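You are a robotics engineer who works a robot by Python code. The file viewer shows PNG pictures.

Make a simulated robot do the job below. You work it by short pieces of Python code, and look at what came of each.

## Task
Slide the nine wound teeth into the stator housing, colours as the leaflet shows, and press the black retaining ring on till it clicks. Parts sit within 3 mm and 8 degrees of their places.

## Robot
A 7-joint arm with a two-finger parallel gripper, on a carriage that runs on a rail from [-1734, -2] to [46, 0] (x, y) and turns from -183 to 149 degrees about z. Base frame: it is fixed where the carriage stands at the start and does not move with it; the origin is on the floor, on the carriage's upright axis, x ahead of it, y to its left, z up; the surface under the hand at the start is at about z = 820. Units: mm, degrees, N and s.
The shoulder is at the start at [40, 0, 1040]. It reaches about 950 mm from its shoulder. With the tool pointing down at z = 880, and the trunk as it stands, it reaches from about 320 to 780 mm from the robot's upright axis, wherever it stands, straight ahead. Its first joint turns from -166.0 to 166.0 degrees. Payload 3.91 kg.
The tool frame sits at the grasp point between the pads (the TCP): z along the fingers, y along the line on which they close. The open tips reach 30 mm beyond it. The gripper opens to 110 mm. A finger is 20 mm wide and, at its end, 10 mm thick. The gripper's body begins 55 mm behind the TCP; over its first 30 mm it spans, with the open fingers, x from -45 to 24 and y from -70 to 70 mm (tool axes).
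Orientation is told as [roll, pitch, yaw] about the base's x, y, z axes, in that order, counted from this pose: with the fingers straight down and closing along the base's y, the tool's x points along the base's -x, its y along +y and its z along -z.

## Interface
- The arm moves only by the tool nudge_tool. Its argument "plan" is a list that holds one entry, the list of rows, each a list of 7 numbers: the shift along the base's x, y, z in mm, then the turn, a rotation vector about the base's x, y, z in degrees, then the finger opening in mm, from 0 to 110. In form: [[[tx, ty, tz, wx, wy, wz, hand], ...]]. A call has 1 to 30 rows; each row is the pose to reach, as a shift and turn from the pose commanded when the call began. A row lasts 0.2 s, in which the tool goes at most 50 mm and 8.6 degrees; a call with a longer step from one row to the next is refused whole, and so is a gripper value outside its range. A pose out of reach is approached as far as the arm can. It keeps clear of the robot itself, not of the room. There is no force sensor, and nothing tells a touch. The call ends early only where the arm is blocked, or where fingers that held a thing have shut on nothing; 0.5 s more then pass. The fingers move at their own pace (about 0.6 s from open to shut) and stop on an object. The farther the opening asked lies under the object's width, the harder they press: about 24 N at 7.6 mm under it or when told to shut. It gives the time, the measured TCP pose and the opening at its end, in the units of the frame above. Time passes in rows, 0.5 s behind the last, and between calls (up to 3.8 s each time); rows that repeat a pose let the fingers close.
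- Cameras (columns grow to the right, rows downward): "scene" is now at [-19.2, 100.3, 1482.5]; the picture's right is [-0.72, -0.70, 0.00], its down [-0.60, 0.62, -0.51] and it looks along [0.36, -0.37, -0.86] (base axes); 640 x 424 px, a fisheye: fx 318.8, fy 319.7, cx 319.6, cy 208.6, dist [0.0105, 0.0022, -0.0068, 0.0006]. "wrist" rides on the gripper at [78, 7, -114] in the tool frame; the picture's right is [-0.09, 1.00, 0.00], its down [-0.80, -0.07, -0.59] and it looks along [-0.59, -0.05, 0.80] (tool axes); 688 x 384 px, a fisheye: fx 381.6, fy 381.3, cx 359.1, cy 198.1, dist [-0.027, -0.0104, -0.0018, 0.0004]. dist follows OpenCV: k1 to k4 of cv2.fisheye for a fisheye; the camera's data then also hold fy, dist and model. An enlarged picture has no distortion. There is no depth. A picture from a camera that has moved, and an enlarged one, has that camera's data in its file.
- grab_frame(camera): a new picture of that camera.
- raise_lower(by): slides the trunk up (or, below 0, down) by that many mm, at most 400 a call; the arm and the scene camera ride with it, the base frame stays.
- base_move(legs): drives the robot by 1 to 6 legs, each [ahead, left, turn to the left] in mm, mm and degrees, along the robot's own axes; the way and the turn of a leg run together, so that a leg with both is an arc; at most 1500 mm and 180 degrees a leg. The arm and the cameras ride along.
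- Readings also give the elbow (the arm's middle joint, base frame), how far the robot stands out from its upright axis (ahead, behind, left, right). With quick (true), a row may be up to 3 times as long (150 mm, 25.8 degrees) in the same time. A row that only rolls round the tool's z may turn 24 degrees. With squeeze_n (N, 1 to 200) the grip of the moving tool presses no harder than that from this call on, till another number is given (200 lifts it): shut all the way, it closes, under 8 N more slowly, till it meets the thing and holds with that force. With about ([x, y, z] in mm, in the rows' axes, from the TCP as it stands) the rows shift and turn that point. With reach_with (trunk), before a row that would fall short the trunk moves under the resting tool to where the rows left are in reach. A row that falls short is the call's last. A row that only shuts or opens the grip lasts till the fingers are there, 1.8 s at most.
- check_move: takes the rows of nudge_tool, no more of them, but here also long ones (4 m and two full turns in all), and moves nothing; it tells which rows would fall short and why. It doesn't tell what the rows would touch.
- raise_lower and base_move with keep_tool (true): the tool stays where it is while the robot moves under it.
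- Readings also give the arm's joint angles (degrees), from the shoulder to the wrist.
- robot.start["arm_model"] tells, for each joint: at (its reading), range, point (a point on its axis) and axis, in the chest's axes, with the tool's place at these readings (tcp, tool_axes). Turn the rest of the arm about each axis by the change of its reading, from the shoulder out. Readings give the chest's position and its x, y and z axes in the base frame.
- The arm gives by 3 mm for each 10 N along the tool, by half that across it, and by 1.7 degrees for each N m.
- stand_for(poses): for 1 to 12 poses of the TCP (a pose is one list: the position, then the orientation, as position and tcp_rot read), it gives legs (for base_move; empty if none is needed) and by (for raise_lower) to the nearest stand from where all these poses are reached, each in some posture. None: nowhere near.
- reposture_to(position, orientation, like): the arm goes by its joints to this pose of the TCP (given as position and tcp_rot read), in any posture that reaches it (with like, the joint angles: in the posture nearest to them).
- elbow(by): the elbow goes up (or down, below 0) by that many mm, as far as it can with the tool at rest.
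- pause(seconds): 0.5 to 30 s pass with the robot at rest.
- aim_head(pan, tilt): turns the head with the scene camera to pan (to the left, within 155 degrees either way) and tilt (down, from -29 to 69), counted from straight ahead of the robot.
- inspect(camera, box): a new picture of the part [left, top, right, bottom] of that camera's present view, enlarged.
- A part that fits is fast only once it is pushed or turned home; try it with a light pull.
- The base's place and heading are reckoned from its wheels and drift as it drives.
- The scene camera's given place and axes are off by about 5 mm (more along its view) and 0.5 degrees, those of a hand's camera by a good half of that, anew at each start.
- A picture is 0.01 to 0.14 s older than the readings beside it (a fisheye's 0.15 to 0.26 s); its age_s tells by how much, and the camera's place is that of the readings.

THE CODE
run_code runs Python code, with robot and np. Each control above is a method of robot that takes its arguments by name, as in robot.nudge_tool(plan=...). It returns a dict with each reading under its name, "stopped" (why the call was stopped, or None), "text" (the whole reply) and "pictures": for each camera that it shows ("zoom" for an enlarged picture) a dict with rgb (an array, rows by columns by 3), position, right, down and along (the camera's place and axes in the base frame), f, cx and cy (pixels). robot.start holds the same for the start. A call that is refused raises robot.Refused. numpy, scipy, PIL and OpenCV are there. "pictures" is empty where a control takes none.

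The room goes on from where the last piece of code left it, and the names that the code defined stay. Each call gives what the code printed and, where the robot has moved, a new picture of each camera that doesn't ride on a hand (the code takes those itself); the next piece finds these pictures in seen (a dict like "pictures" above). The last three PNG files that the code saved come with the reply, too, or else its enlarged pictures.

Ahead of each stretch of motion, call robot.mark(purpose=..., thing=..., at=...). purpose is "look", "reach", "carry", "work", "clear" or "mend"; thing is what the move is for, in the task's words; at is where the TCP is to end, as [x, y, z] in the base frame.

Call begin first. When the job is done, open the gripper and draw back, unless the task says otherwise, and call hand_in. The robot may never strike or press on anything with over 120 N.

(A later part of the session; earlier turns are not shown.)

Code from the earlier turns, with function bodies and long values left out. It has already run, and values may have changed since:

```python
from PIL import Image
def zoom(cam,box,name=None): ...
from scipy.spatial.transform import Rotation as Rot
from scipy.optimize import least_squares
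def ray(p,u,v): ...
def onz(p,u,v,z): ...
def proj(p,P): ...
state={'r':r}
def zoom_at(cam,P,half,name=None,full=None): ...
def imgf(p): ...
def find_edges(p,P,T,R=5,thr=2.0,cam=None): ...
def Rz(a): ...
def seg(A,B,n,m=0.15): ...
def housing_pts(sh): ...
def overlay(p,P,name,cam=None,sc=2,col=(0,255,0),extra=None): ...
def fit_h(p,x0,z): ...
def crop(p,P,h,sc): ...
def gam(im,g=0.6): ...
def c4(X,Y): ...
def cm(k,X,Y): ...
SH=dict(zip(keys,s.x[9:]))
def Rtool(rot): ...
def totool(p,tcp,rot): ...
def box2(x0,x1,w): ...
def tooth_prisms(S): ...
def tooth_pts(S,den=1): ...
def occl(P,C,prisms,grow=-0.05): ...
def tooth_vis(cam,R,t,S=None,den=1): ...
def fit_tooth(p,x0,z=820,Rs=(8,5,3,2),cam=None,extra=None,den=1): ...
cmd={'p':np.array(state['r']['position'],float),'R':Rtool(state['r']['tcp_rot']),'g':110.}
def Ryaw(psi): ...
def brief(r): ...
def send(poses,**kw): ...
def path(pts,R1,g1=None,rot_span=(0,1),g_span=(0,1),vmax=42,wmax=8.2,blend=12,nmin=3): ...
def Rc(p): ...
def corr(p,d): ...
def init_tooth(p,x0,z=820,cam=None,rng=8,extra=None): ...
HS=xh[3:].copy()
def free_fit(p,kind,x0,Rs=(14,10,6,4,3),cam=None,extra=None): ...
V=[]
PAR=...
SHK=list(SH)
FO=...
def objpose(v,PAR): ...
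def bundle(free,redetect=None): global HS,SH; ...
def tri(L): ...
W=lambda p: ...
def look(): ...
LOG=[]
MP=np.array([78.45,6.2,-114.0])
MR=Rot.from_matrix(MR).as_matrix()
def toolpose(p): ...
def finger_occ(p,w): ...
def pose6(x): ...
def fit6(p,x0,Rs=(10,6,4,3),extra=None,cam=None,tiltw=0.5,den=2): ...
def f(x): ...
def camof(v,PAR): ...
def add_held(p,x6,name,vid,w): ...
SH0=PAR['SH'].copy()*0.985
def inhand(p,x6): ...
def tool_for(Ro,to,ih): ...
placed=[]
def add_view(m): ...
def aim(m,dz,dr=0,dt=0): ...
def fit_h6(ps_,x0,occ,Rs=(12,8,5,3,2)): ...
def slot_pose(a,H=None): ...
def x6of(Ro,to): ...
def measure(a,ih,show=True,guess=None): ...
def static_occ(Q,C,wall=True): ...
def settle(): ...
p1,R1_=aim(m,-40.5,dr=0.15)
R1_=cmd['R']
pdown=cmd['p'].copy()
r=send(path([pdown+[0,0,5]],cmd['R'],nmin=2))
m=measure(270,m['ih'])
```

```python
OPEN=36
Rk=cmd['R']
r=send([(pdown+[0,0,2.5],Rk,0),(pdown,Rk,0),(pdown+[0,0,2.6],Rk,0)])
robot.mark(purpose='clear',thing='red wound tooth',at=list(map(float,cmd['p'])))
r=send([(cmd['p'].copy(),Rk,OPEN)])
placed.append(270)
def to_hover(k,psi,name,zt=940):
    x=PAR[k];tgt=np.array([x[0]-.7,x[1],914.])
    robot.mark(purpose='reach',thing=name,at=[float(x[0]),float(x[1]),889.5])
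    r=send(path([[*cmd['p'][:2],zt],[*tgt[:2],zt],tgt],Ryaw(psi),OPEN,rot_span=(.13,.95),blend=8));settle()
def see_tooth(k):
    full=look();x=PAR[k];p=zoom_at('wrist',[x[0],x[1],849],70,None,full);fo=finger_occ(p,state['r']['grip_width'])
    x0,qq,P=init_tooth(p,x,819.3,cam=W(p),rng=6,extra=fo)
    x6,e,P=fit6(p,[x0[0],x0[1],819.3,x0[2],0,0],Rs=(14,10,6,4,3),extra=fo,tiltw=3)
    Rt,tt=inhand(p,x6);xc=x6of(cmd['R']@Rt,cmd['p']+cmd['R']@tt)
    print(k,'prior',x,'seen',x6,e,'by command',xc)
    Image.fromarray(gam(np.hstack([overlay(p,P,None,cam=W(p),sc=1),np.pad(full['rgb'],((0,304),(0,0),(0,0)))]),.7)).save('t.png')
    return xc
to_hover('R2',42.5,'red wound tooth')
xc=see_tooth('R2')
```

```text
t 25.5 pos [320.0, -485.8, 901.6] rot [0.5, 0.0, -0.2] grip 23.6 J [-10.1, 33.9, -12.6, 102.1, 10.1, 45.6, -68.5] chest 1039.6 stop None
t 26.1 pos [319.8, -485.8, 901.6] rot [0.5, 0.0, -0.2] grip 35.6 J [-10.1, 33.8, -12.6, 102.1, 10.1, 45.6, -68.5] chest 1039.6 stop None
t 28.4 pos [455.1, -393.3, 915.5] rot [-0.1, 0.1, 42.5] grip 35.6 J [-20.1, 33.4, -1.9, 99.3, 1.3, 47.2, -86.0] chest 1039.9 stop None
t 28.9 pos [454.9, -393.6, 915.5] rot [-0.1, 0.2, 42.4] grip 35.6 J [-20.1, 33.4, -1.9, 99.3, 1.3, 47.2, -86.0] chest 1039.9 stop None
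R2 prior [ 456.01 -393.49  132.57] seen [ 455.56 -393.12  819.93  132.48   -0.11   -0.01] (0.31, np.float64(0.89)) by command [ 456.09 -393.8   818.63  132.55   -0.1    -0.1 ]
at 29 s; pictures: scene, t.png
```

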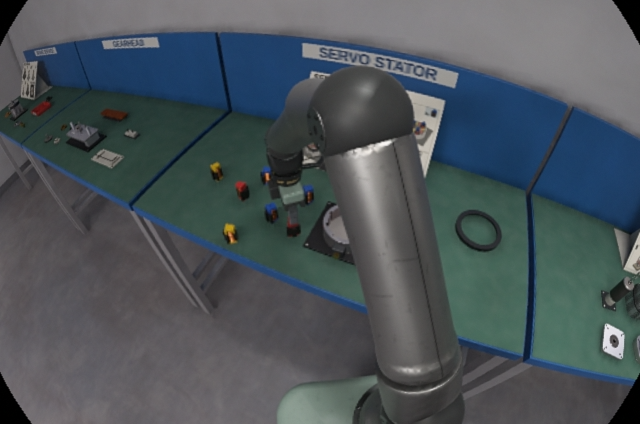

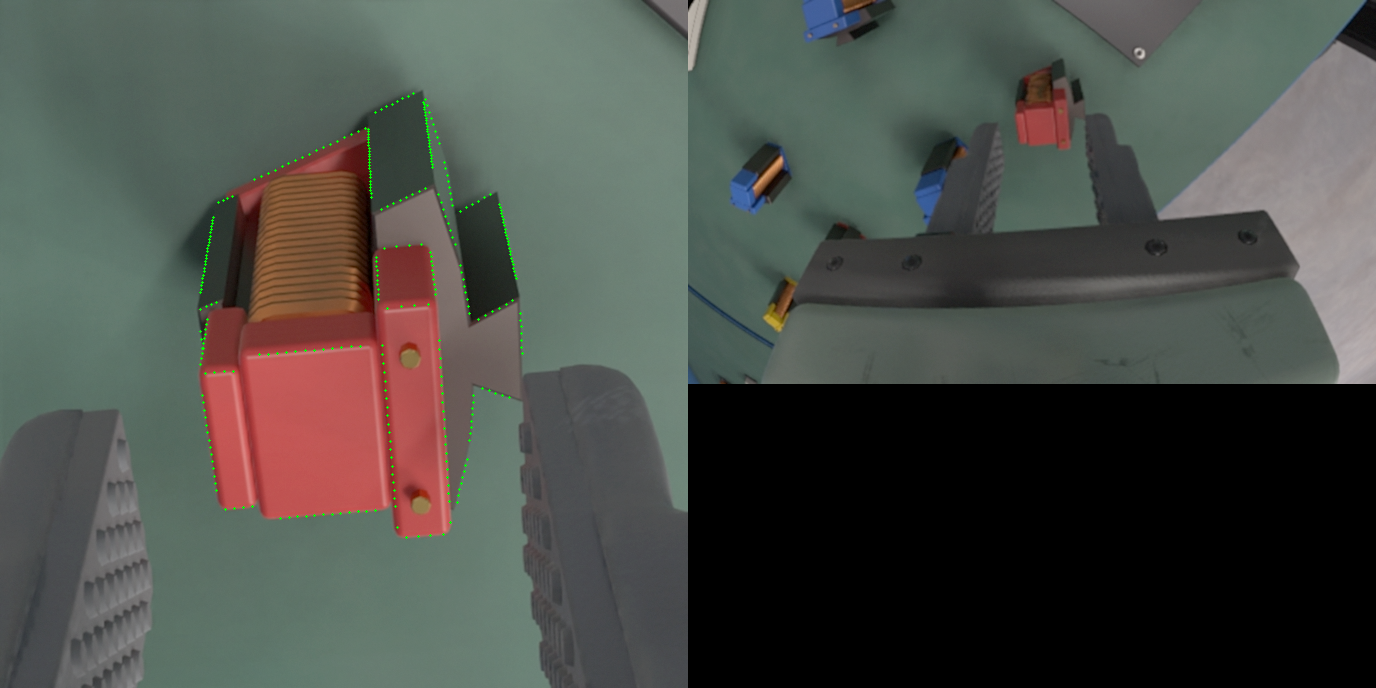

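```python
def grasp(xc,psi):
    G=xc[:3]+[0,0,70.3];Rg=Ryaw(psi)
    send(path([G],Rg,vmax=16));send([(G,Rg,0)])
    Ro=Rz(xc[3]);return Rg.T@Ro,Rg.T@(xc[:3]-G)
def carry(a,ih,name,clear=24,via=None):
    Rs_,ts=slot_pose(a);R1_,p1=tool_for(Rs_,ts+[-.3,0,1.0],ih)
    robot.mark(purpose='carry',thing=name,at=list(map(float,p1-[0,0,39])))
    z=p1[2]+clear+4
    pts=[[*cmd['p'][:2],z]]+(via or [])+[[*p1[:2],z],p1]
    d=np.cumsum(np.linalg.norm(np.diff(np.vstack([cmd['p']]+pts),axis=0),axis=1))
    send(path(pts,R1_,rot_span=(30/d[-1],(d[-2]+3)/d[-1]),blend=8));settle()
    return measure(a,ih)
ih=grasp(xc,xc[3]-90)
m=carry(30,ih,'red wound tooth')
```

```text
t 30.0 pos [455.9, -393.9, 889.4] rot [-0.1, 0.2, 42.4] grip 35.6 J [-20.0, 35.8, -1.6, 100.0, 1.3, 44.1, -85.8] chest 1039.9 stop None
t 30.5 pos [456.0, -394.0, 889.6] rot [-0.1, 0.2, 42.4] grip 23.4 J [-20.0, 35.8, -1.6, 100.0, 1.3, 44.1, -85.8] chest 1039.9 stop None
t 34.2 pos [349.8, -424.3, 941.9] rot [-0.1, -0.1, -59.8] grip 23.7 J [-29.0, 27.5, -26.8, 108.3, 16.1, 47.9, -7.4] chest 1039.5 stop None
t 34.7 pos [349.7, -424.5, 942.3] rot [-0.1, -0.1, -59.7] grip 23.7 J [-29.0, 27.4, -26.8, 108.3, 16.1, 48.0, -7.4] chest 1039.9 stop None
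tooth [ 351.43 -423.8   871.58   30.31    0.68    0.02] (0.73, np.float64(0.74)) | housing [ 316.93 -445.67  871.02    0.16    0.02    0.07] 0.32 228
in slot frame: origin [0.81 1.57 0.6 ] dovetail [0.78 1.58 4.71] rot [ 0.54 -0.38  0.15] | in hand [ 0.21 -0.21 70.39] | tcp-cmd [ 1.83  1.36 -0.22]
at 35 s; pictures: scene, m.png
```

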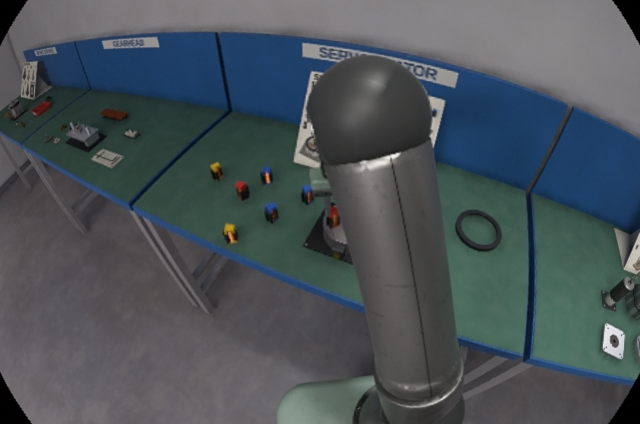

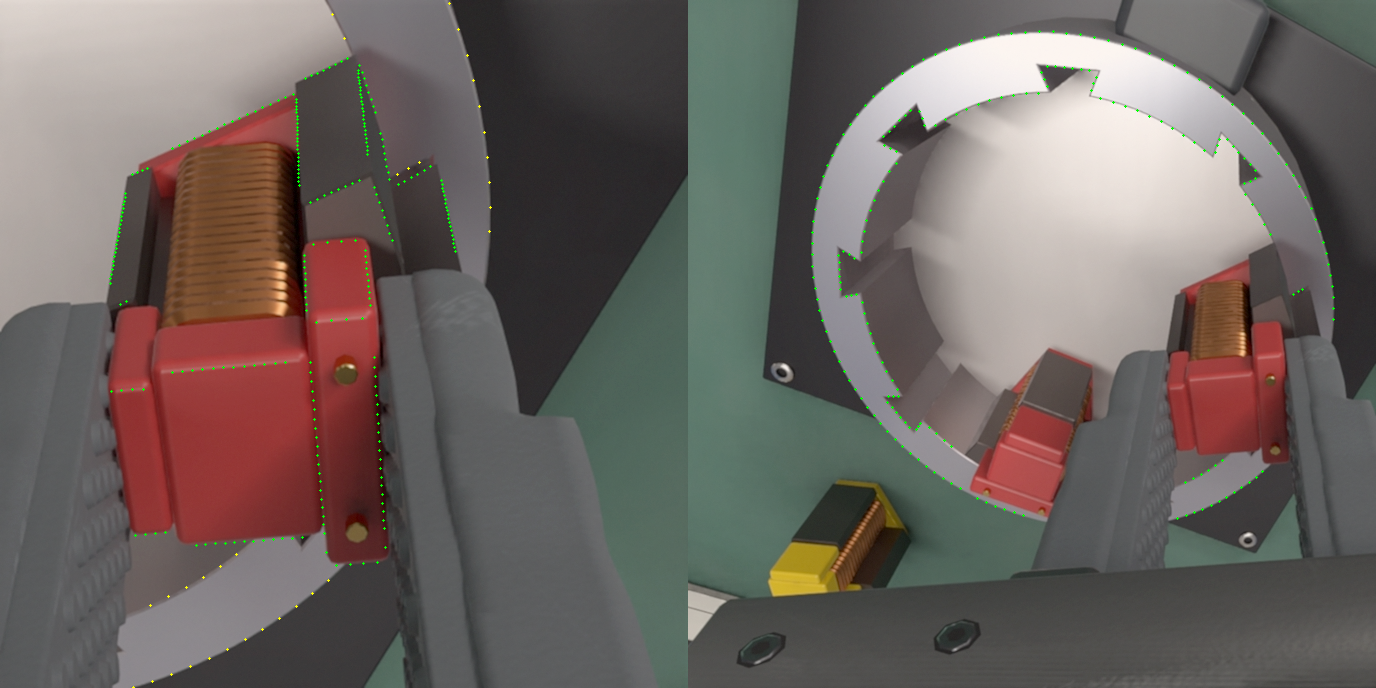

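```python
import inspect as _i
def bundle(free,redetect=None):
    global SH,HS
    if redetect:
        for v in V:
            cam=camof(v,PAR);R,t=objpose(v,PAR);P0,T_=housing_pts(HS) if v['o']=='H' else tooth_pts(SH)
            ok,tg,n,st=find_edges(v['p'],P0@R.T+t,T_@R.T,redetect if v['vid']!='s' else 2,cam=cam)
            if v['o']!='H': ok&=tooth_vis(cam,R,t)
            if 'mask' in v: ok&=v['mask']
            v['c']=(ok,tg,n)
    sz=np.cumsum([0]+[len(PAR[k]) for k in free])
    def un(x):
        D=dict(PAR);D.update({k:x[sz[i]:sz[i+1]] for i,k in enumerate(free)});return D
    def f(x,parts=False):
        D=un(x);Ph=housing_pts(D['HS'])[0];Pt=tooth_pts(dict(zip(SHK,D['SH'])))[0];res=[]
        for v in V:
            ok,tg,n=v['c'];R,t=objpose(v,D);P=(Ph if v['o']=='H' else Pt)[ok]
            e=((proj(camof(v,D),P@R.T+t)-tg[ok])*n[ok]).sum(1);res.append(e if parts else np.sign(e)*np.sqrt(2*(np.sqrt(1+(e/.7)**2)-1))*.7)
        res.append(np.concatenate([proj(corr(p,D['cw']),[sx*D['fw'][0],y+np.sign(y)*D['fw'][1],30])[0]-q for p,y,sx,q in FO])/1.5)
        if parts: return res
        res+=[D['cw']/[3,3,3,.3,.3,.3],D['cs']/[5,5,8,.5,.5,.5],(D['SH']-SH0)/1.0,[D['fw'][1]/1.],[(D['HS'][0]-68)/.05]]
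        res+=[D[k]/[.5,.5,.5,.1,.1,.1] for k in D if k[0]=='v']
        return np.concatenate(res)
    s=least_squares(f,np.concatenate([PAR[k] for k in free]),max_nfev=12);PAR.update(un(s.x))
    SH=dict(zip(SHK,PAR['SH']));HS=PAR['HS']
    print([round(float(np.median(abs(e))),2) for e in f(s.x,True)])
U={tuple(L[0].round(1)):L for L in LOG}.values()
print(np.mean([L[0] for L in U],0),np.std([L[0] for L in U],0),np.mean([Rot.from_matrix(L[1]@MR.T).as_rotvec(degrees=True) for L in U],0))
MP=np.mean([L[0] for L in U]+[MP,MP],0);MR=Rot.from_matrix(np.array([L[1] for L in U]+[MR,MR])).mean().as_matrix()
for p_,_,_,_ in FO: p_['position']=MP;p_['right'],p_['down'],p_['along']=MR.T
add_view(m);bundle(list(PAR));bundle(list(PAR),4)
for k in PAR:
    if k[0] in 'cHzfvh':print(k,PAR[k])
print({k:round(float(v),2) for k,v in SH.items()})
RT=HS[2]-SH['xb']-0.35
m=measure(30,m['ih'],False)
p1,R1_=aim(m,-2.8)
send(path([p1+[0,0,2.6],p1],R1_,nmin=2,blend=.5));settle()
m=measure(30,m['ih'])
```

```text
[  77.98    6.63 -113.98] [0.63 0.87 0.5 ] [-0.14  0.09  0.01]
[0.32, 0.28, 0.31, 0.22, 0.46, 0.26, 0.24, 0.37, 0.3, 0.22, 0.29, 0.26, 0.22, 0.27, 0.27, 0.25, 0.33, 0.27, 0.22, 0.45, 0.52, 0.22, 0.39, 0.74, 0.18]
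[0.31, 0.3, 0.31, 0.24, 0.51, 0.27, 0.24, 0.37, 0.29, 0.22, 0.3, 0.25, 0.22, 0.29, 0.27, 0.26, 0.34, 0.31, 0.22, 0.41, 0.53, 0.24, 0.41, 0.64, 0.18]
cw [ 1.64  3.05 -1.83 -0.14  0.04  0.33]
cs [ 2.36 -0.52 -0.   -0.09 -0.17  0.38]
H [ 315.72 -445.87  871.21    0.07]
HS [68.01 56.46 61.46  4.3   6.67]
zt [819.67]
fw [9.62 0.8 ]
v0 [-0.06  0.19  0.14  0.01 -0.01  0.04]
v2 [-0.05  0.4   0.14 -0.07 -0.05 -0.08]
h2 [ 299.08 -325.77  819.96  305.19    0.88    0.96]
v3 [-0.   -0.03  0.05  0.03  0.03  0.06]
h3 [ 315.28 -486.14  875.3   -89.58   -2.14   -0.32]
v4 [-0.55 -0.19 -0.05 -0.02 -0.02 -0.04]
h4 [ 350.37 -424.21  871.05   30.2     0.8     0.07]
{'g': 11.89, 't1': 5.59, 'w1': 12.63, 't2': 4.07, 'w2': 7.55, 'w3': 9.05, 'H': 53.71, 'H2': 53.6, 'H3': 53.8, 'hm': 48.27, 'hc': 37.64, 'hb': 4.18, 'hd': 4.11, 'yi': 6.21, 'yw1': 16.34, 'yo': 12.83, 'yw2': 18.76, 'xn': 15.81, 'an': 3.6, 'xb': 21.06, 'bw': 6.05, 'sx': 13.08, 'st': 2.53, 'sw1': 7.73, 'sw2': 8.5, 'bx': 11.83, 'bw1': 7.55, 'bo': 11.96, 'bw2': 15.88}
tooth [ 350.93 -423.82  871.83   30.19    0.72   -0.  ] (0.68, np.float64(0.76)) | housing [ 316.41 -445.65  871.28    0.06    0.07   -0.  ] 0.35 227
in slot frame: origin [0.76 1.59 0.52] dovetail [0.74 1.59 4.62] rot [ 0.56 -0.32  0.12] | in hand [ 0.3   0.05 70.27] | tcp-cmd [ 1.23  1.28 -0.09]
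t 35.3 pos [351.6, -425.4, 939.9] rot [-0.3, -0.5, -59.7] grip 23.7 J [-28.8, 27.6, -26.7, 108.5, 16.2, 47.0, -7.7] chest 1039.9 stop None
t 35.8 pos [351.7, -425.4, 940.0] rot [-0.3, -0.5, -59.7] grip 23.7 J [-28.8, 27.6, -26.7, 108.5, 16.2, 47.1, -7.7] chest 1039.9 stop None
tooth [ 349.5  -426.57  869.84   30.51    0.33   -0.27] (0.74, np.float64(0.63)) | housing [ 315.07 -446.35  871.65    0.16    0.09    0.05] 0.34 237
in slot frame: origin [-0.35 -0.2  -1.81] dovetail [-0.38 -0.09  2.31] rot [ 0.05 -0.4   0.35] | in hand [ 0.45  0.18 69.88] | tcp-cmd [-0.52 -0.15  0.86]
at 36 s; pictures: scene, m.png
```

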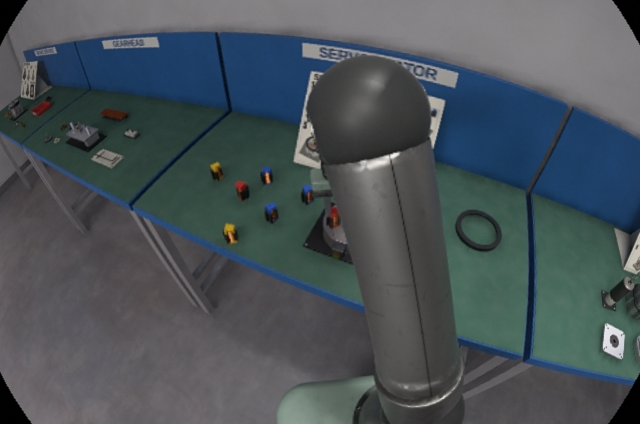

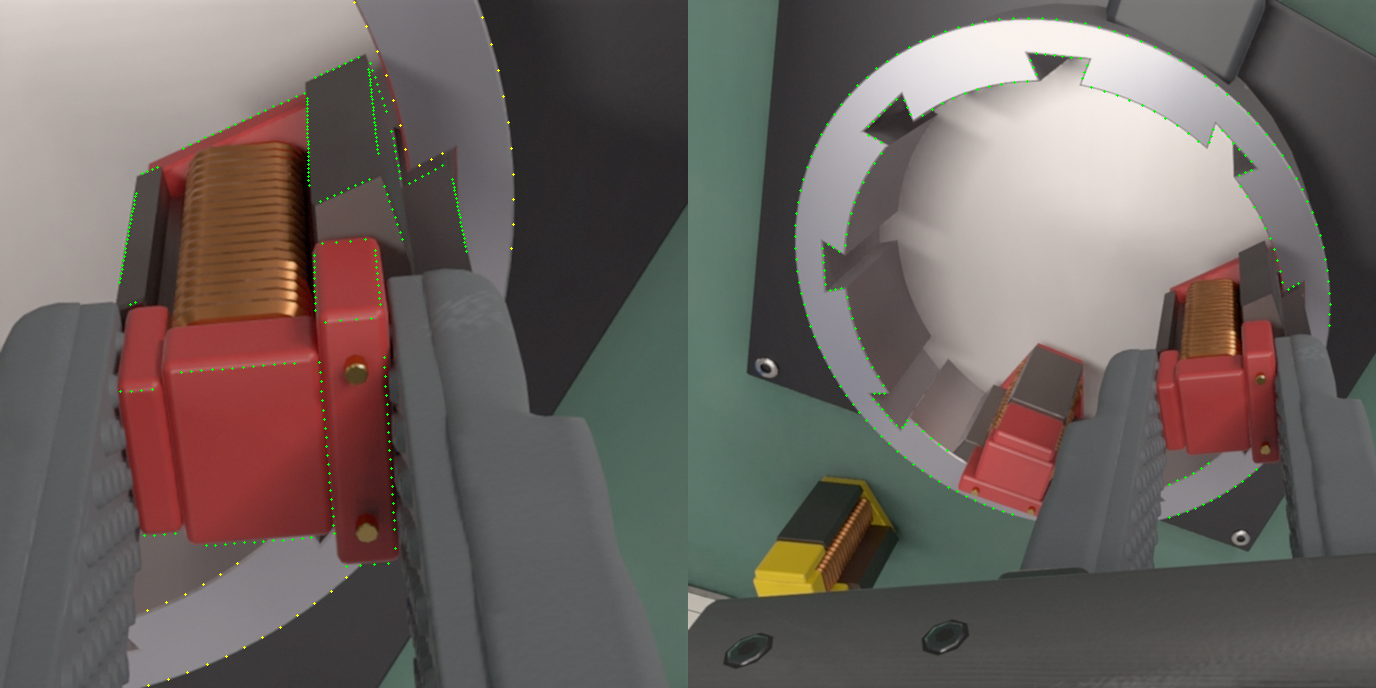

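```python
def show(m,name='m.png',sc=2):
    pt=m['pt'];Ro,to=pose6(m['x6']);P=tooth_pts(SH,2)[0][tooth_vis(W(pt),Ro,to,den=2)]@Ro.T+to
    Rh,th=pose6(m['H']);Ph=housing_pts(HS)[0]@Rh.T+th
    Image.fromarray(gam(overlay(pt,P,None,cam=W(pt),sc=sc,extra=[(Ph,(255,255,0))]),.7)).save(name)
show(m)
```

```text
at 36 s; pictures: m.png
```

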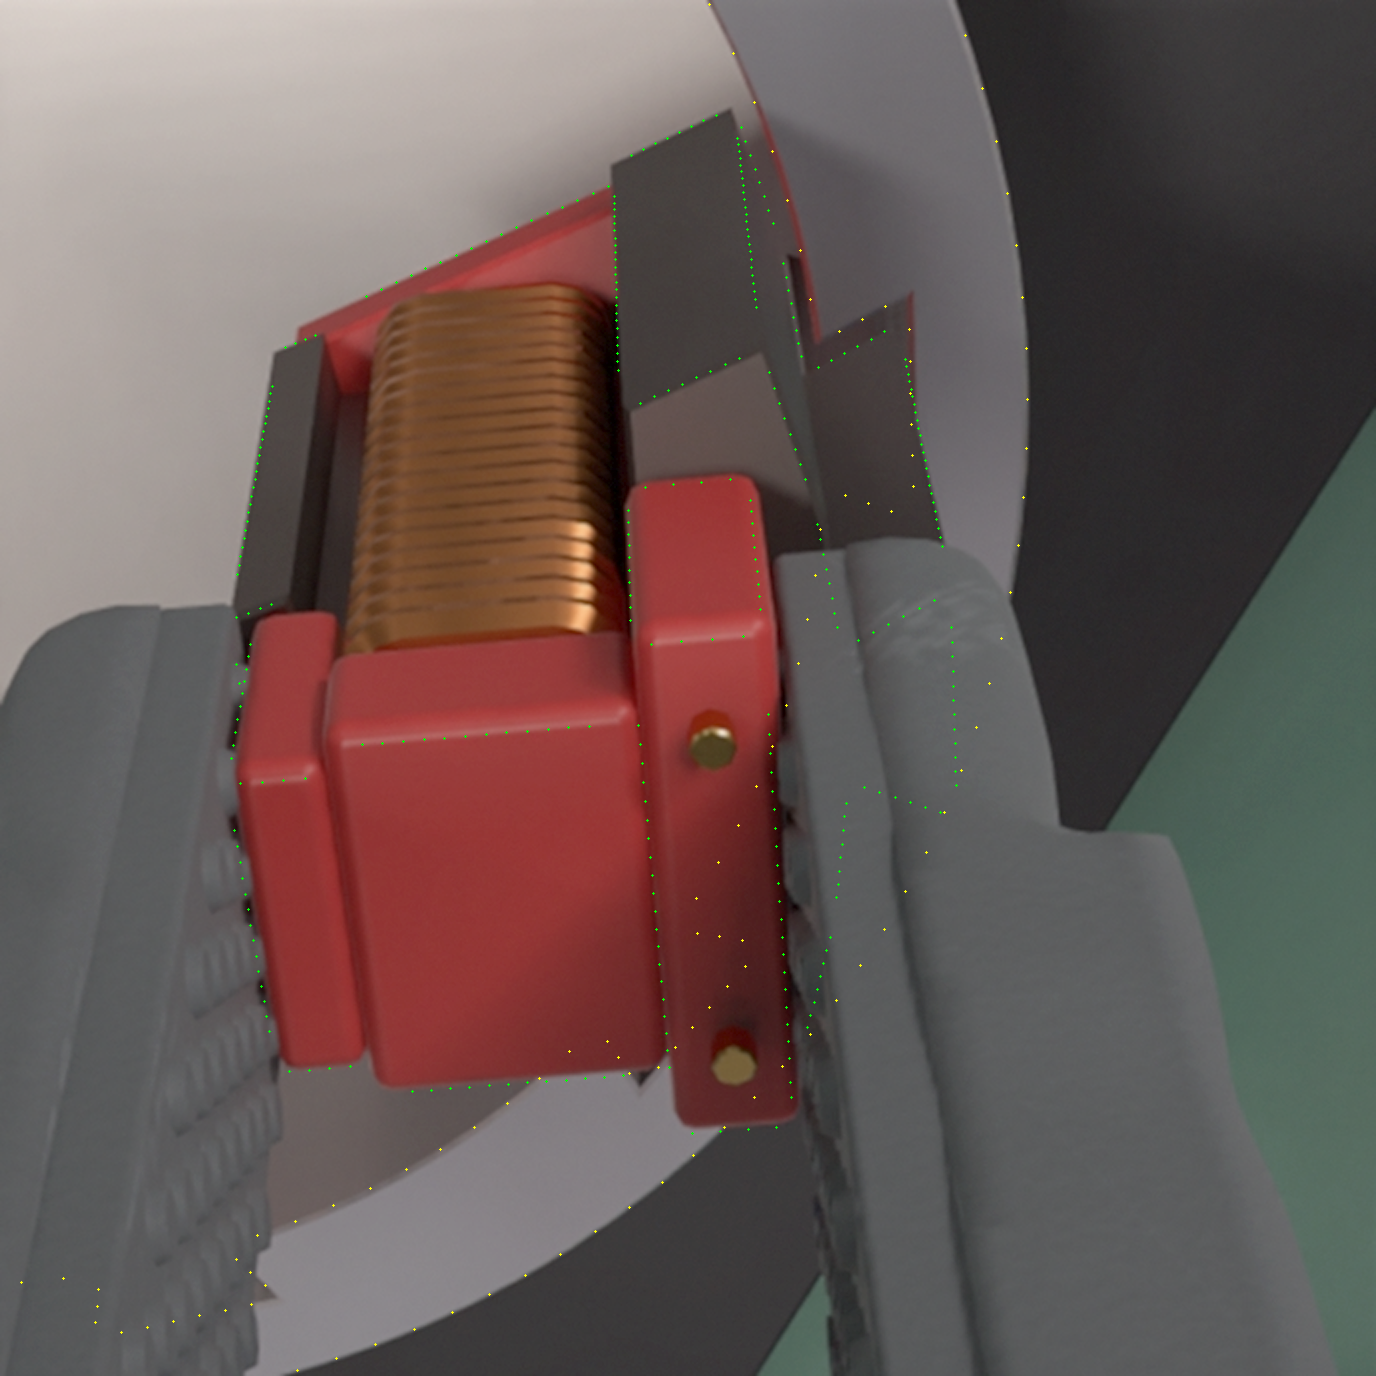

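```python
_tp=tooth_pts
def tooth_pts(S,den=1):
    P,T=_tp(S,den);L=[(P,T)]
    for s in(1,-1):
        L.append(seg([-S['g']+S['t2'],s*S['w3'],S['hm']],[S['g']-S['t1'],s*S['w3'],S['hm']],int(5*den)))
        L.append(seg([-S['g'],s*S['w2'],S['hc']],[-S['g']+S['t2'],s*S['w2'],S['hc']],int(2*den),.3))
    return np.vstack([l[0] for l in L]),np.vstack([l[1] for l in L])
def tooth_vis(cam,R,t,S=None,den=1):
    S=S or SH;P,T=tooth_pts(S,den);C=R.T@(cam['position']-t);pr=tooth_prisms(S)
    d=P-C;d/=np.linalg.norm(d,axis=1)[:,None];Q=P+1.5*d;ins=np.zeros(len(P),bool)
    for poly,z0,z1 in pr[:3]:
        lo,hi=poly.min(0)-.1,poly.max(0)+.1;ins|=(Q[:,:2]>lo).all(1)&(Q[:,:2]<hi).all(1)&(Q[:,2]>z0)&(Q[:,2]<z1)
    return ~occl(P,C,pr)&~ins
for v in V:
    if v['o'][0]=='h':
        R,t=objpose(v,PAR);v['mask']=~finger_occ(v['p'],22.6)(tooth_pts(SH)[0]@R.T+t)
PAR['SH'][SHK.index('hm')]=SH['hm']=46.0;SH0=PAR['SH'].copy()
bundle(list(PAR),7);bundle(list(PAR),4);bundle(list(PAR),3)
for k in PAR:
    if k[0] in 'cHzfvh':print(k,PAR[k])
print({k:round(float(v),2) for k,v in SH.items()})
RT=HS[2]-SH['xb']-0.35
m=measure(30,m['ih'],False);m=measure(30,m['ih'],False);show(m)
```

```text
[0.32, 0.32, 0.29, 0.23, 0.36, 0.26, 0.18, 0.28, 0.22, 0.17, 0.26, 0.2, 0.2, 0.25, 0.22, 0.21, 0.37, 0.29, 0.22, 0.3, 0.49, 0.23, 0.4, 0.31, 0.18]
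[0.31, 0.3, 0.29, 0.2, 0.35, 0.24, 0.19, 0.3, 0.21, 0.18, 0.25, 0.2, 0.21, 0.27, 0.24, 0.19, 0.32, 0.28, 0.21, 0.22, 0.52, 0.18, 0.41, 0.32, 0.17]
[0.31, 0.3, 0.3, 0.2, 0.32, 0.24, 0.22, 0.3, 0.23, 0.18, 0.25, 0.19, 0.2, 0.27, 0.24, 0.17, 0.32, 0.23, 0.22, 0.19, 0.51, 0.13, 0.41, 0.27, 0.18]
cw [ 1.62  3.09 -1.82 -0.12  0.05  0.34]
cs [ 1.69  0.14  0.32 -0.05 -0.13  0.36]
H [ 315.7  -445.85  871.2     0.06]
HS [68.01 56.46 61.46  4.29  6.66]
zt [819.58]
fw [9.62 0.79]
v0 [-0.16  0.14  0.13 -0.   -0.    0.02]
v2 [-0.01  0.49  0.17 -0.06 -0.07 -0.06]
h2 [ 299.07 -325.74  820.13  305.35    0.98    0.85]
v3 [-0.02 -0.05  0.05  0.03  0.03  0.05]
h3 [ 315.31 -486.15  875.26  -89.46   -2.11   -0.45]
v4 [-0.55 -0.2  -0.07 -0.02 -0.03 -0.04]
h4 [ 350.16 -424.02  872.18   30.08    0.06   -0.05]
{'g': 11.84, 't1': 5.63, 'w1': 12.64, 't2': 3.95, 'w2': 7.56, 'w3': 9.22, 'H': 53.68, 'H2': 53.69, 'H3': 53.66, 'hm': 46.01, 'hc': 37.64, 'hb': 4.15, 'hd': 4.05, 'yi': 6.17, 'yw1': 16.33, 'yo': 12.78, 'yw2': 18.75, 'xn': 15.8, 'an': 3.64, 'xb': 21.03, 'bw': 6.05, 'sx': 13.1, 'st': 2.54, 'sw1': 7.72, 'sw2': 8.46, 'bx': 11.91, 'bw1': 7.53, 'bo': 11.94, 'bw2': 15.92}
tooth [ 349.47 -426.61  870.     30.34   -0.17   -0.42] (0.38, np.float64(0.77)) | housing [ 315.07 -446.34  871.63    0.15    0.1     0.04] 0.35 238
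in slot frame: origin [-0.42 -0.23 -1.64] dovetail [-0.43 -0.14  2.44] rot [-0.46 -0.26  0.19] | in hand [ 0.43  0.13 69.72] | tcp-cmd [-0.52 -0.15  0.86]
tooth [ 349.54 -426.55  869.95   30.38   -0.01   -0.57] (0.52, np.float64(0.77)) | housing [ 315.07 -446.34  871.63    0.16    0.1     0.04] 0.33 238
in slot frame: origin [-0.33 -0.21 -1.69] dovetail [-0.36 -0.11  2.46] rot [-0.4  -0.47  0.22] | in hand [ 0.45  0.22 69.77] | tcp-cmd [-0.52 -0.15  0.86]
at 36 s; pictures: m.png
```

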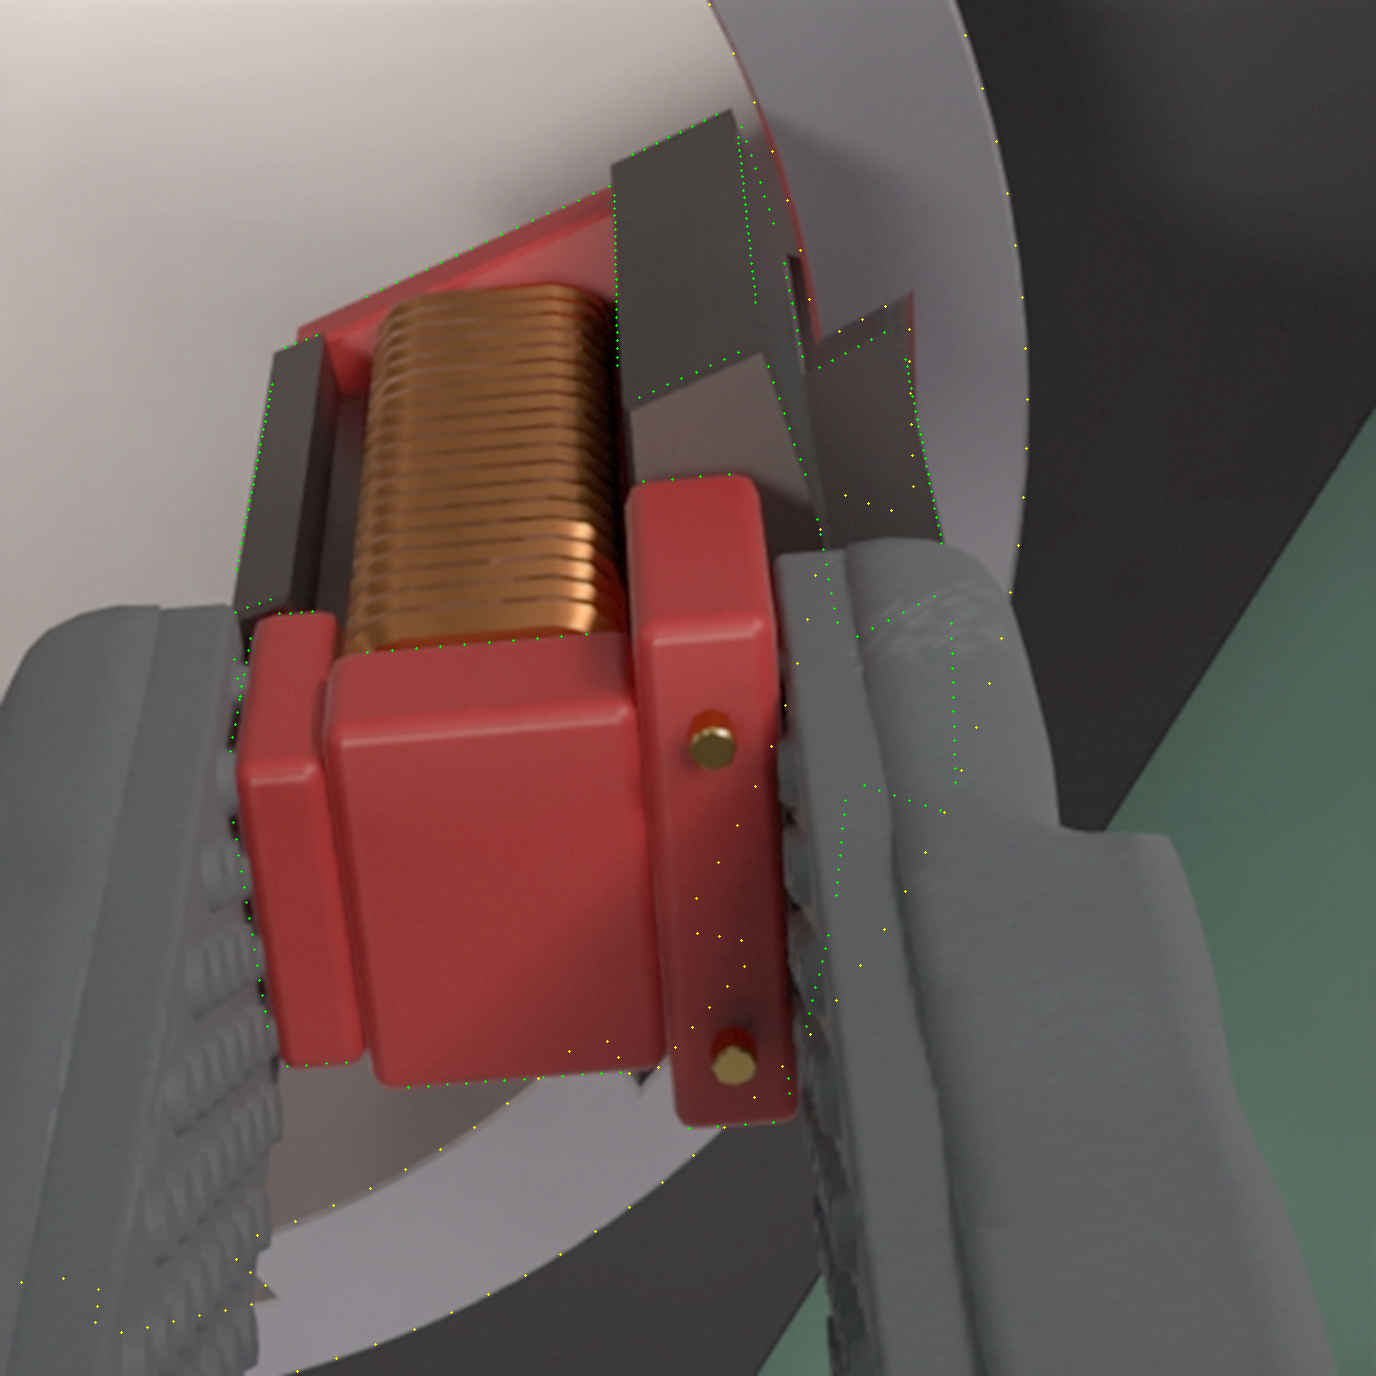

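```python
def fit6(p,x0,Rs=(10,6,4,3),extra=None,cam=None,tiltw=0.5,den=2):
    cam=cam or W(p);P0,T_=tooth_pts(SH,den);xi=np.array(x0,float);best=None
    graz=(abs(P0[:,2]-SH['hb'])<.3)&(P0[:,0]>SH['yo'])&(P0[:,0]<SH['xn']+.1)
    d=xi[:3]+[0,0,30]-cam['position'];d/=np.linalg.norm(d)
    for k,RR in((0,Rs),(-1.,Rs[1:]),(1.,Rs[1:])):
        x=xi.copy() if best is None else best[1].copy();x[:3]+=k*d
        for R_ in list(RR)+[5,4,3]:
            R,t=pose6(x);v=tooth_vis(cam,R,t,den=den)&~graz
            if extra: v&=~extra(P0@R.T+t)
            ok,tg,n,st=find_edges(p,P0@R.T+t,T_@R.T,R_,cam=cam,thr=1.5);ok&=v
            w=np.clip(st[ok]/6,.3,1);tw=max(tiltw,6 if R_>5 else 0)
            def f(x):
                R,t=pose6(x);e=((proj(cam,P0[ok]@R.T+t)-tg[ok])*n[ok]).sum(1);c=max(R_/5,.7)
                return np.r_[w*np.sign(e)*c*np.sqrt(np.log1p((e/c)**2)),(x[4:]-xi[4:])*tw]
            s=least_squares(f,x);x=s.x
        R,t=pose6(x);e=((proj(cam,P0[ok]@R.T+t)-tg[ok])*n[ok]).sum(1);q=(w*np.exp(-e**2)).sum()
        if best is None or q>best[0]: best=(q,x,(round(float(np.median(abs(e))),2),round(float((abs(e)<1.5).sum()/v.sum()),2)),P0[v]@R.T+t)
    return best[1:]
for i in range(3): m=measure(30,m['ih'],False)
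```

```text
tooth [ 349.35 -426.7   870.11   30.21   -0.41   -0.17] (0.22, 0.77) | housing [ 315.07 -446.34  871.63    0.16    0.1     0.04] 0.34 238
in slot frame: origin [-0.57 -0.24 -1.52] dovetail [-0.56 -0.19  2.46] rot [-0.55  0.07  0.05] | in hand [ 0.41 -0.02 69.61] | tcp-cmd [-0.52 -0.15  0.86]
tooth [ 349.35 -426.7   870.13   30.21   -0.42   -0.17] (0.21, 0.81) | housing [ 315.07 -446.34  871.63    0.16    0.1     0.04] 0.34 238
in slot frame: origin [-0.57 -0.24 -1.51] dovetail [-0.56 -0.18  2.47] rot [-0.56  0.07  0.05] | in hand [ 0.42 -0.02 69.59] | tcp-cmd [-0.52 -0.15  0.86]
tooth [ 349.35 -426.7   870.12   30.2    -0.42   -0.18] (0.22, 0.8) | housing [ 315.07 -446.34  871.63    0.15    0.1     0.04] 0.34 238
in slot frame: origin [-0.57 -0.24 -1.51] dovetail [-0.57 -0.18  2.46] rot [-0.56  0.07  0.05] | in hand [ 0.42 -0.02 69.6 ] | tcp-cmd [-0.52 -0.15  0.86]
at 36 s; pictures: 154_zoom.png, 156_zoom.png, 157_zoom.png
```

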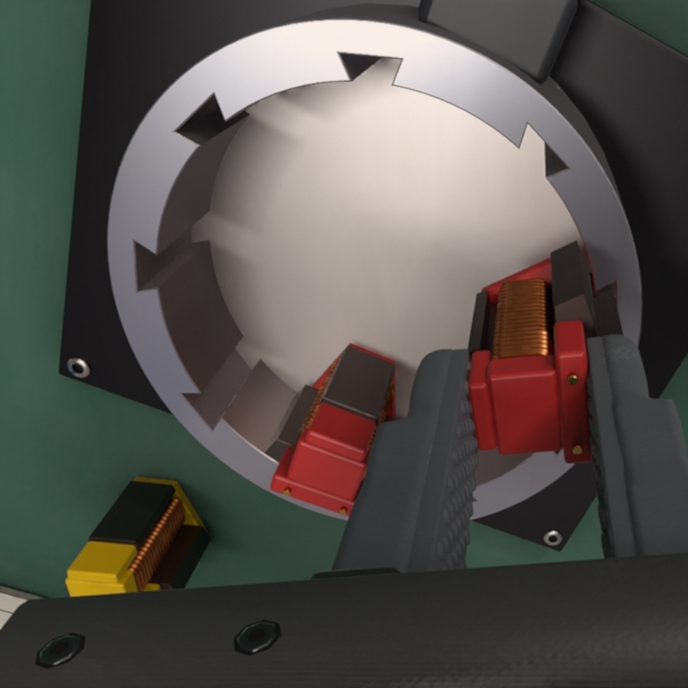

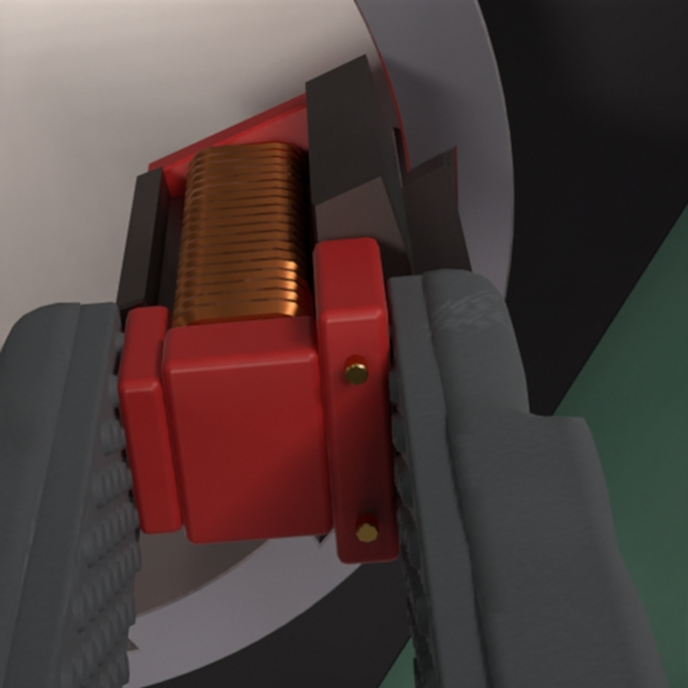

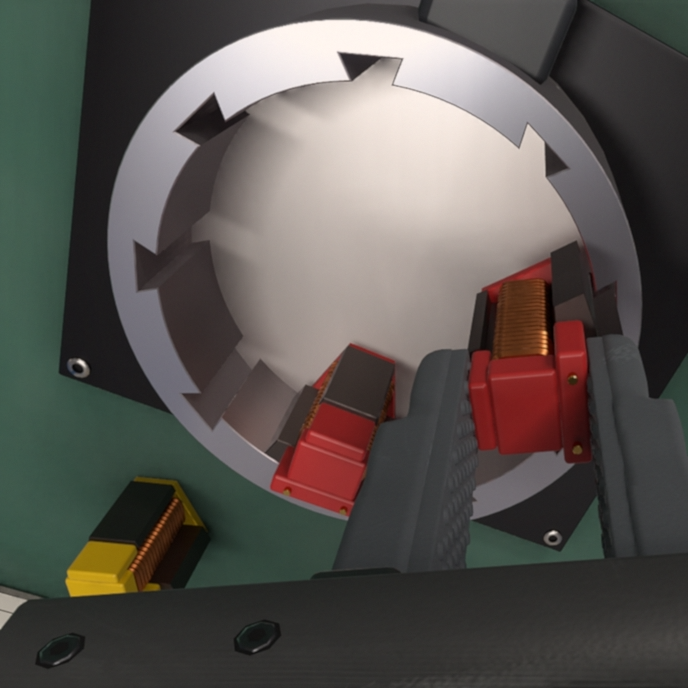

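```python
def insert(m,name,press=3.5,dr=0,dt=0):
    Rs_,ts=slot_pose(m['a']);dv=m['dv'];Rk=cmd['R']
    p0=cmd['p']+Rs_@[dr-dv[0],dt-dv[1],-dv[2]]   # dovetail at rim level
    e0=state['r']['position'][2]-cmd['p'][2]
    robot.mark(purpose='work',thing=name,at=list(map(float,p0-[0,0,34])))
    h=max(dv[2]*.8,.6)
    r=send([(p0+[0,0,z],Rk,0) for z in(h,h*.4,-1.5,-5)])
    e=r['position'][2]-cmd['p'][2]-e0;print('held back',round(e,2))
    if e>2.2: settle();return False
    r=send(path([p0-[0,0,33.9+press]],Rk,vmax=10));print('press',round(r['position'][2]-cmd['p'][2]-e0,2))
    return True
ok=insert(m,'red wound tooth',press=6)
m=measure(30,m['ih'])
```

```text
t 36.8 pos [351.0, -425.7, 932.3] rot [-0.3, -0.5, -59.8] grip 23.7 J [-28.5, 28.3, -26.3, 108.8, 16.7, 46.1, -8.0] chest 1039.9 stop None
held back -0.24
t 38.2 pos [351.1, -426.3, 902.9] rot [0.1, -0.4, -59.8] grip 23.7 J [-26.8, 31.3, -24.4, 109.5, 18.5, 42.7, -9.6] chest 1039.6 stop None
press 5.26
tooth [ 351.66 -427.09  834.08   29.94   -0.31   -0.12] (0.28, 0.92) | housing [ 316.63 -446.53  871.87    0.05    0.08    0.09] 0.33 215
in slot frame: origin [  0.01  -0.79 -37.77] dovetail [  0.01  -0.79 -33.77] rot [-0.44  0.01 -0.11] | in hand [ 0.38 -0.15 69.76] | tcp-cmd [ 1.25 -1.09  7.33]
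at 38 s; pictures: scene, m.png
```

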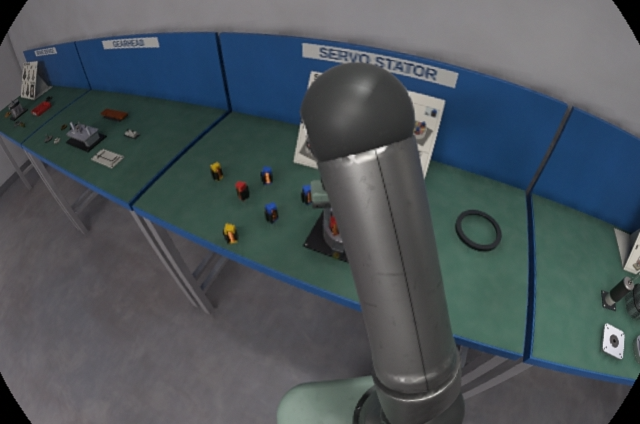

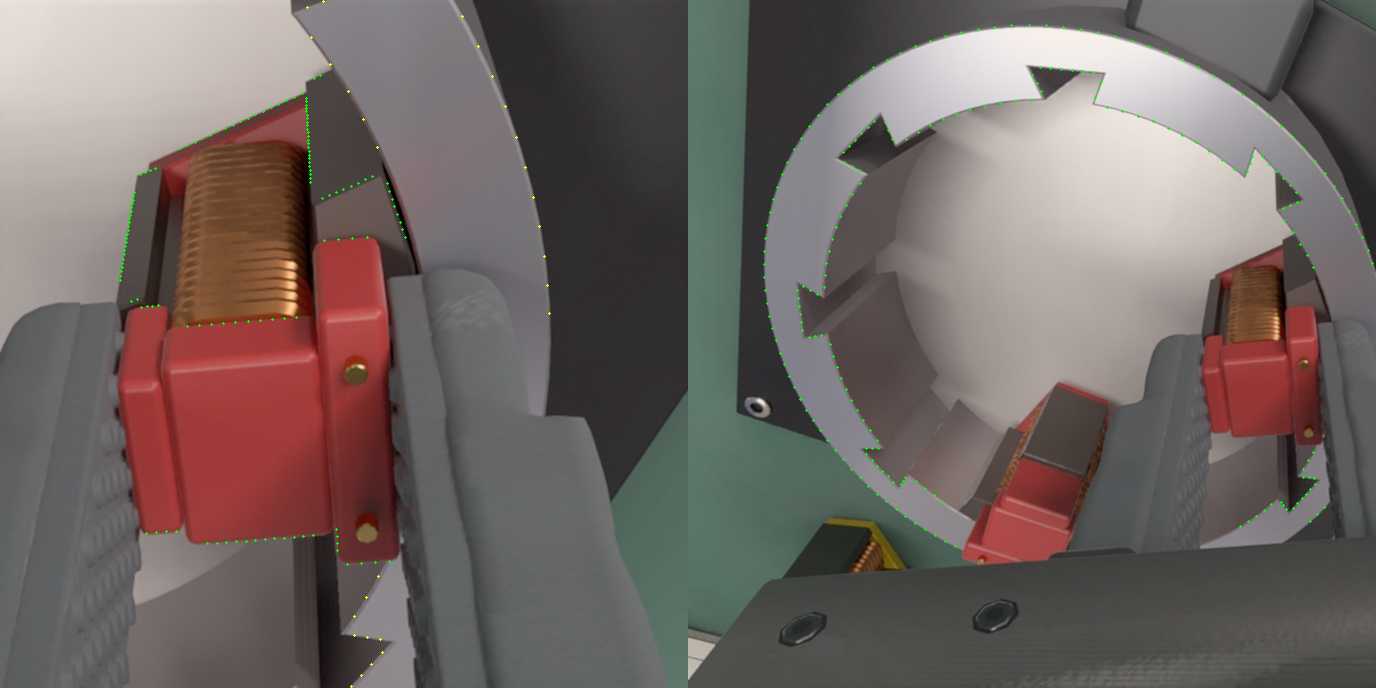

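```python
pdown=cmd['p'].copy()
r=send(path([pdown+[0,0,8]],cmd['R'],nmin=2));settle()
m=measure(30,m['ih'])
```

```text
t 38.9 pos [349.8, -426.8, 904.0] rot [-0.1, -0.3, -59.7] grip 23.7 J [-26.9, 31.0, -24.6, 109.6, 18.2, 42.8, -9.4] chest 1038.3 stop None
t 39.4 pos [349.9, -426.7, 904.3] rot [-0.2, -0.3, -59.7] grip 23.7 J [-27.0, 31.0, -24.6, 109.7, 18.2, 42.7, -9.3] chest 1038.5 stop None
tooth [ 348.97 -426.87  835.19   29.85   -0.17    0.18] (0.26, 0.93) | housing [ 315.16 -446.07  871.91   -0.09   -0.02    0.16] 0.28 222
in slot frame: origin [ -1.09  -0.26 -36.61] dovetail [ -1.09  -0.27 -32.64] rot [-0.12  0.09 -0.06] | in hand [ 0.67 -0.09 69.62] | tcp-cmd [-1.1  -0.97  0.31]
at 39 s; pictures: scene, m.png
```

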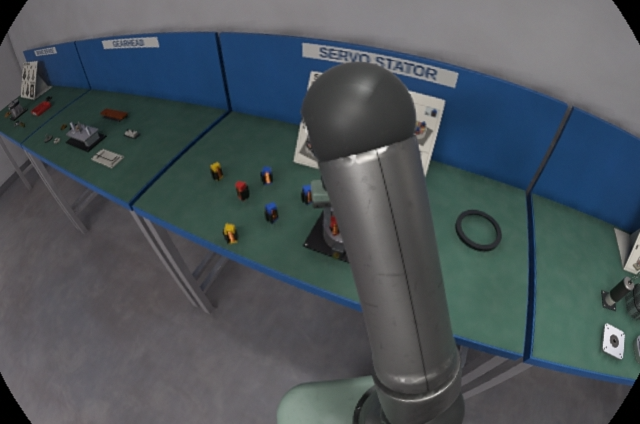

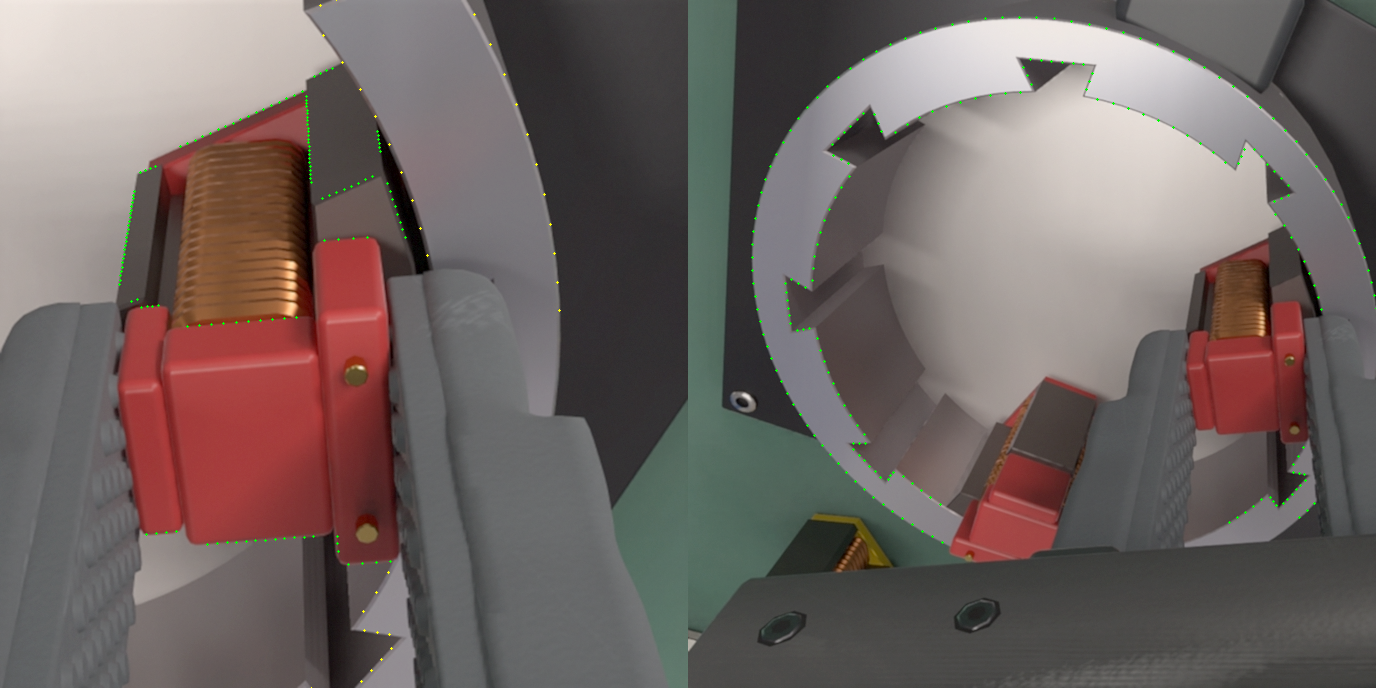

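```python
Rk=cmd['R']
r=send(path([cmd['p']+Rz(30)@[0.8,0,-3.5]],Rk,nmin=2))
def release(a,name,up=1.5):
    robot.mark(purpose='clear',thing=name,at=list(map(float,cmd['p']+[0,0,up])))
    send([(cmd['p']+[0,0,up],cmd['R'],OPEN)]);placed.append(a)
release(30,'red wound tooth')
x=PAR['R3'];print(x)
send(path([[*cmd['p'][:2],940],[x[0],x[1],940],[x[0],x[1],914]],Ryaw(-92.5),OPEN,rot_span=(.13,.95),blend=8),check=True)
```

```text
t 39.9 pos [350.6, -426.0, 902.4] rot [-0.2, -0.4, -59.8] grip 23.7 J [-27.0, 31.2, -24.6, 109.7, 18.2, 42.5, -9.2] chest 1038.6 stop None
t 40.5 pos [352.1, -425.4, 902.2] rot [-0.2, -0.5, -60.3] grip 35.6 J [-27.2, 31.3, -24.6, 109.6, 18.4, 42.5, -8.7] chest 1038.5 stop None
[ 655.6  -451.16  177.4 ]
11 every row is in reach
at 41 s; pictures: scene
```

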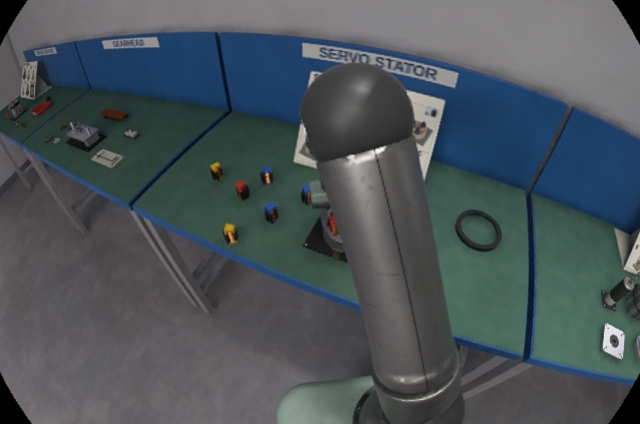

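```python
to_hover('R3',-92.5,'red wound tooth')
xc=see_tooth('R3')
```

```text
t 43.2 pos [656.4, -451.2, 912.4] rot [-0.3, 0.2, -92.4] grip 35.6 J [-33.8, 68.3, -27.2, 35.3, 25.5, 80.2, 49.6] chest 1040.1 stop None
t 43.7 pos [656.4, -451.2, 912.8] rot [-0.2, 0.2, -92.4] grip 35.6 J [-33.8, 68.2, -27.2, 35.4, 25.5, 80.1, 49.6] chest 1040.0 stop None
R3 prior [ 655.6  -451.16  177.4 ] seen [ 655.17 -451.33  819.44  177.42   -0.09   -0.16] (0.2, 0.91) by command [ 656.04 -451.35  819.43  177.38   -0.19   -0.31]
at 44 s; pictures: scene, t.png
```

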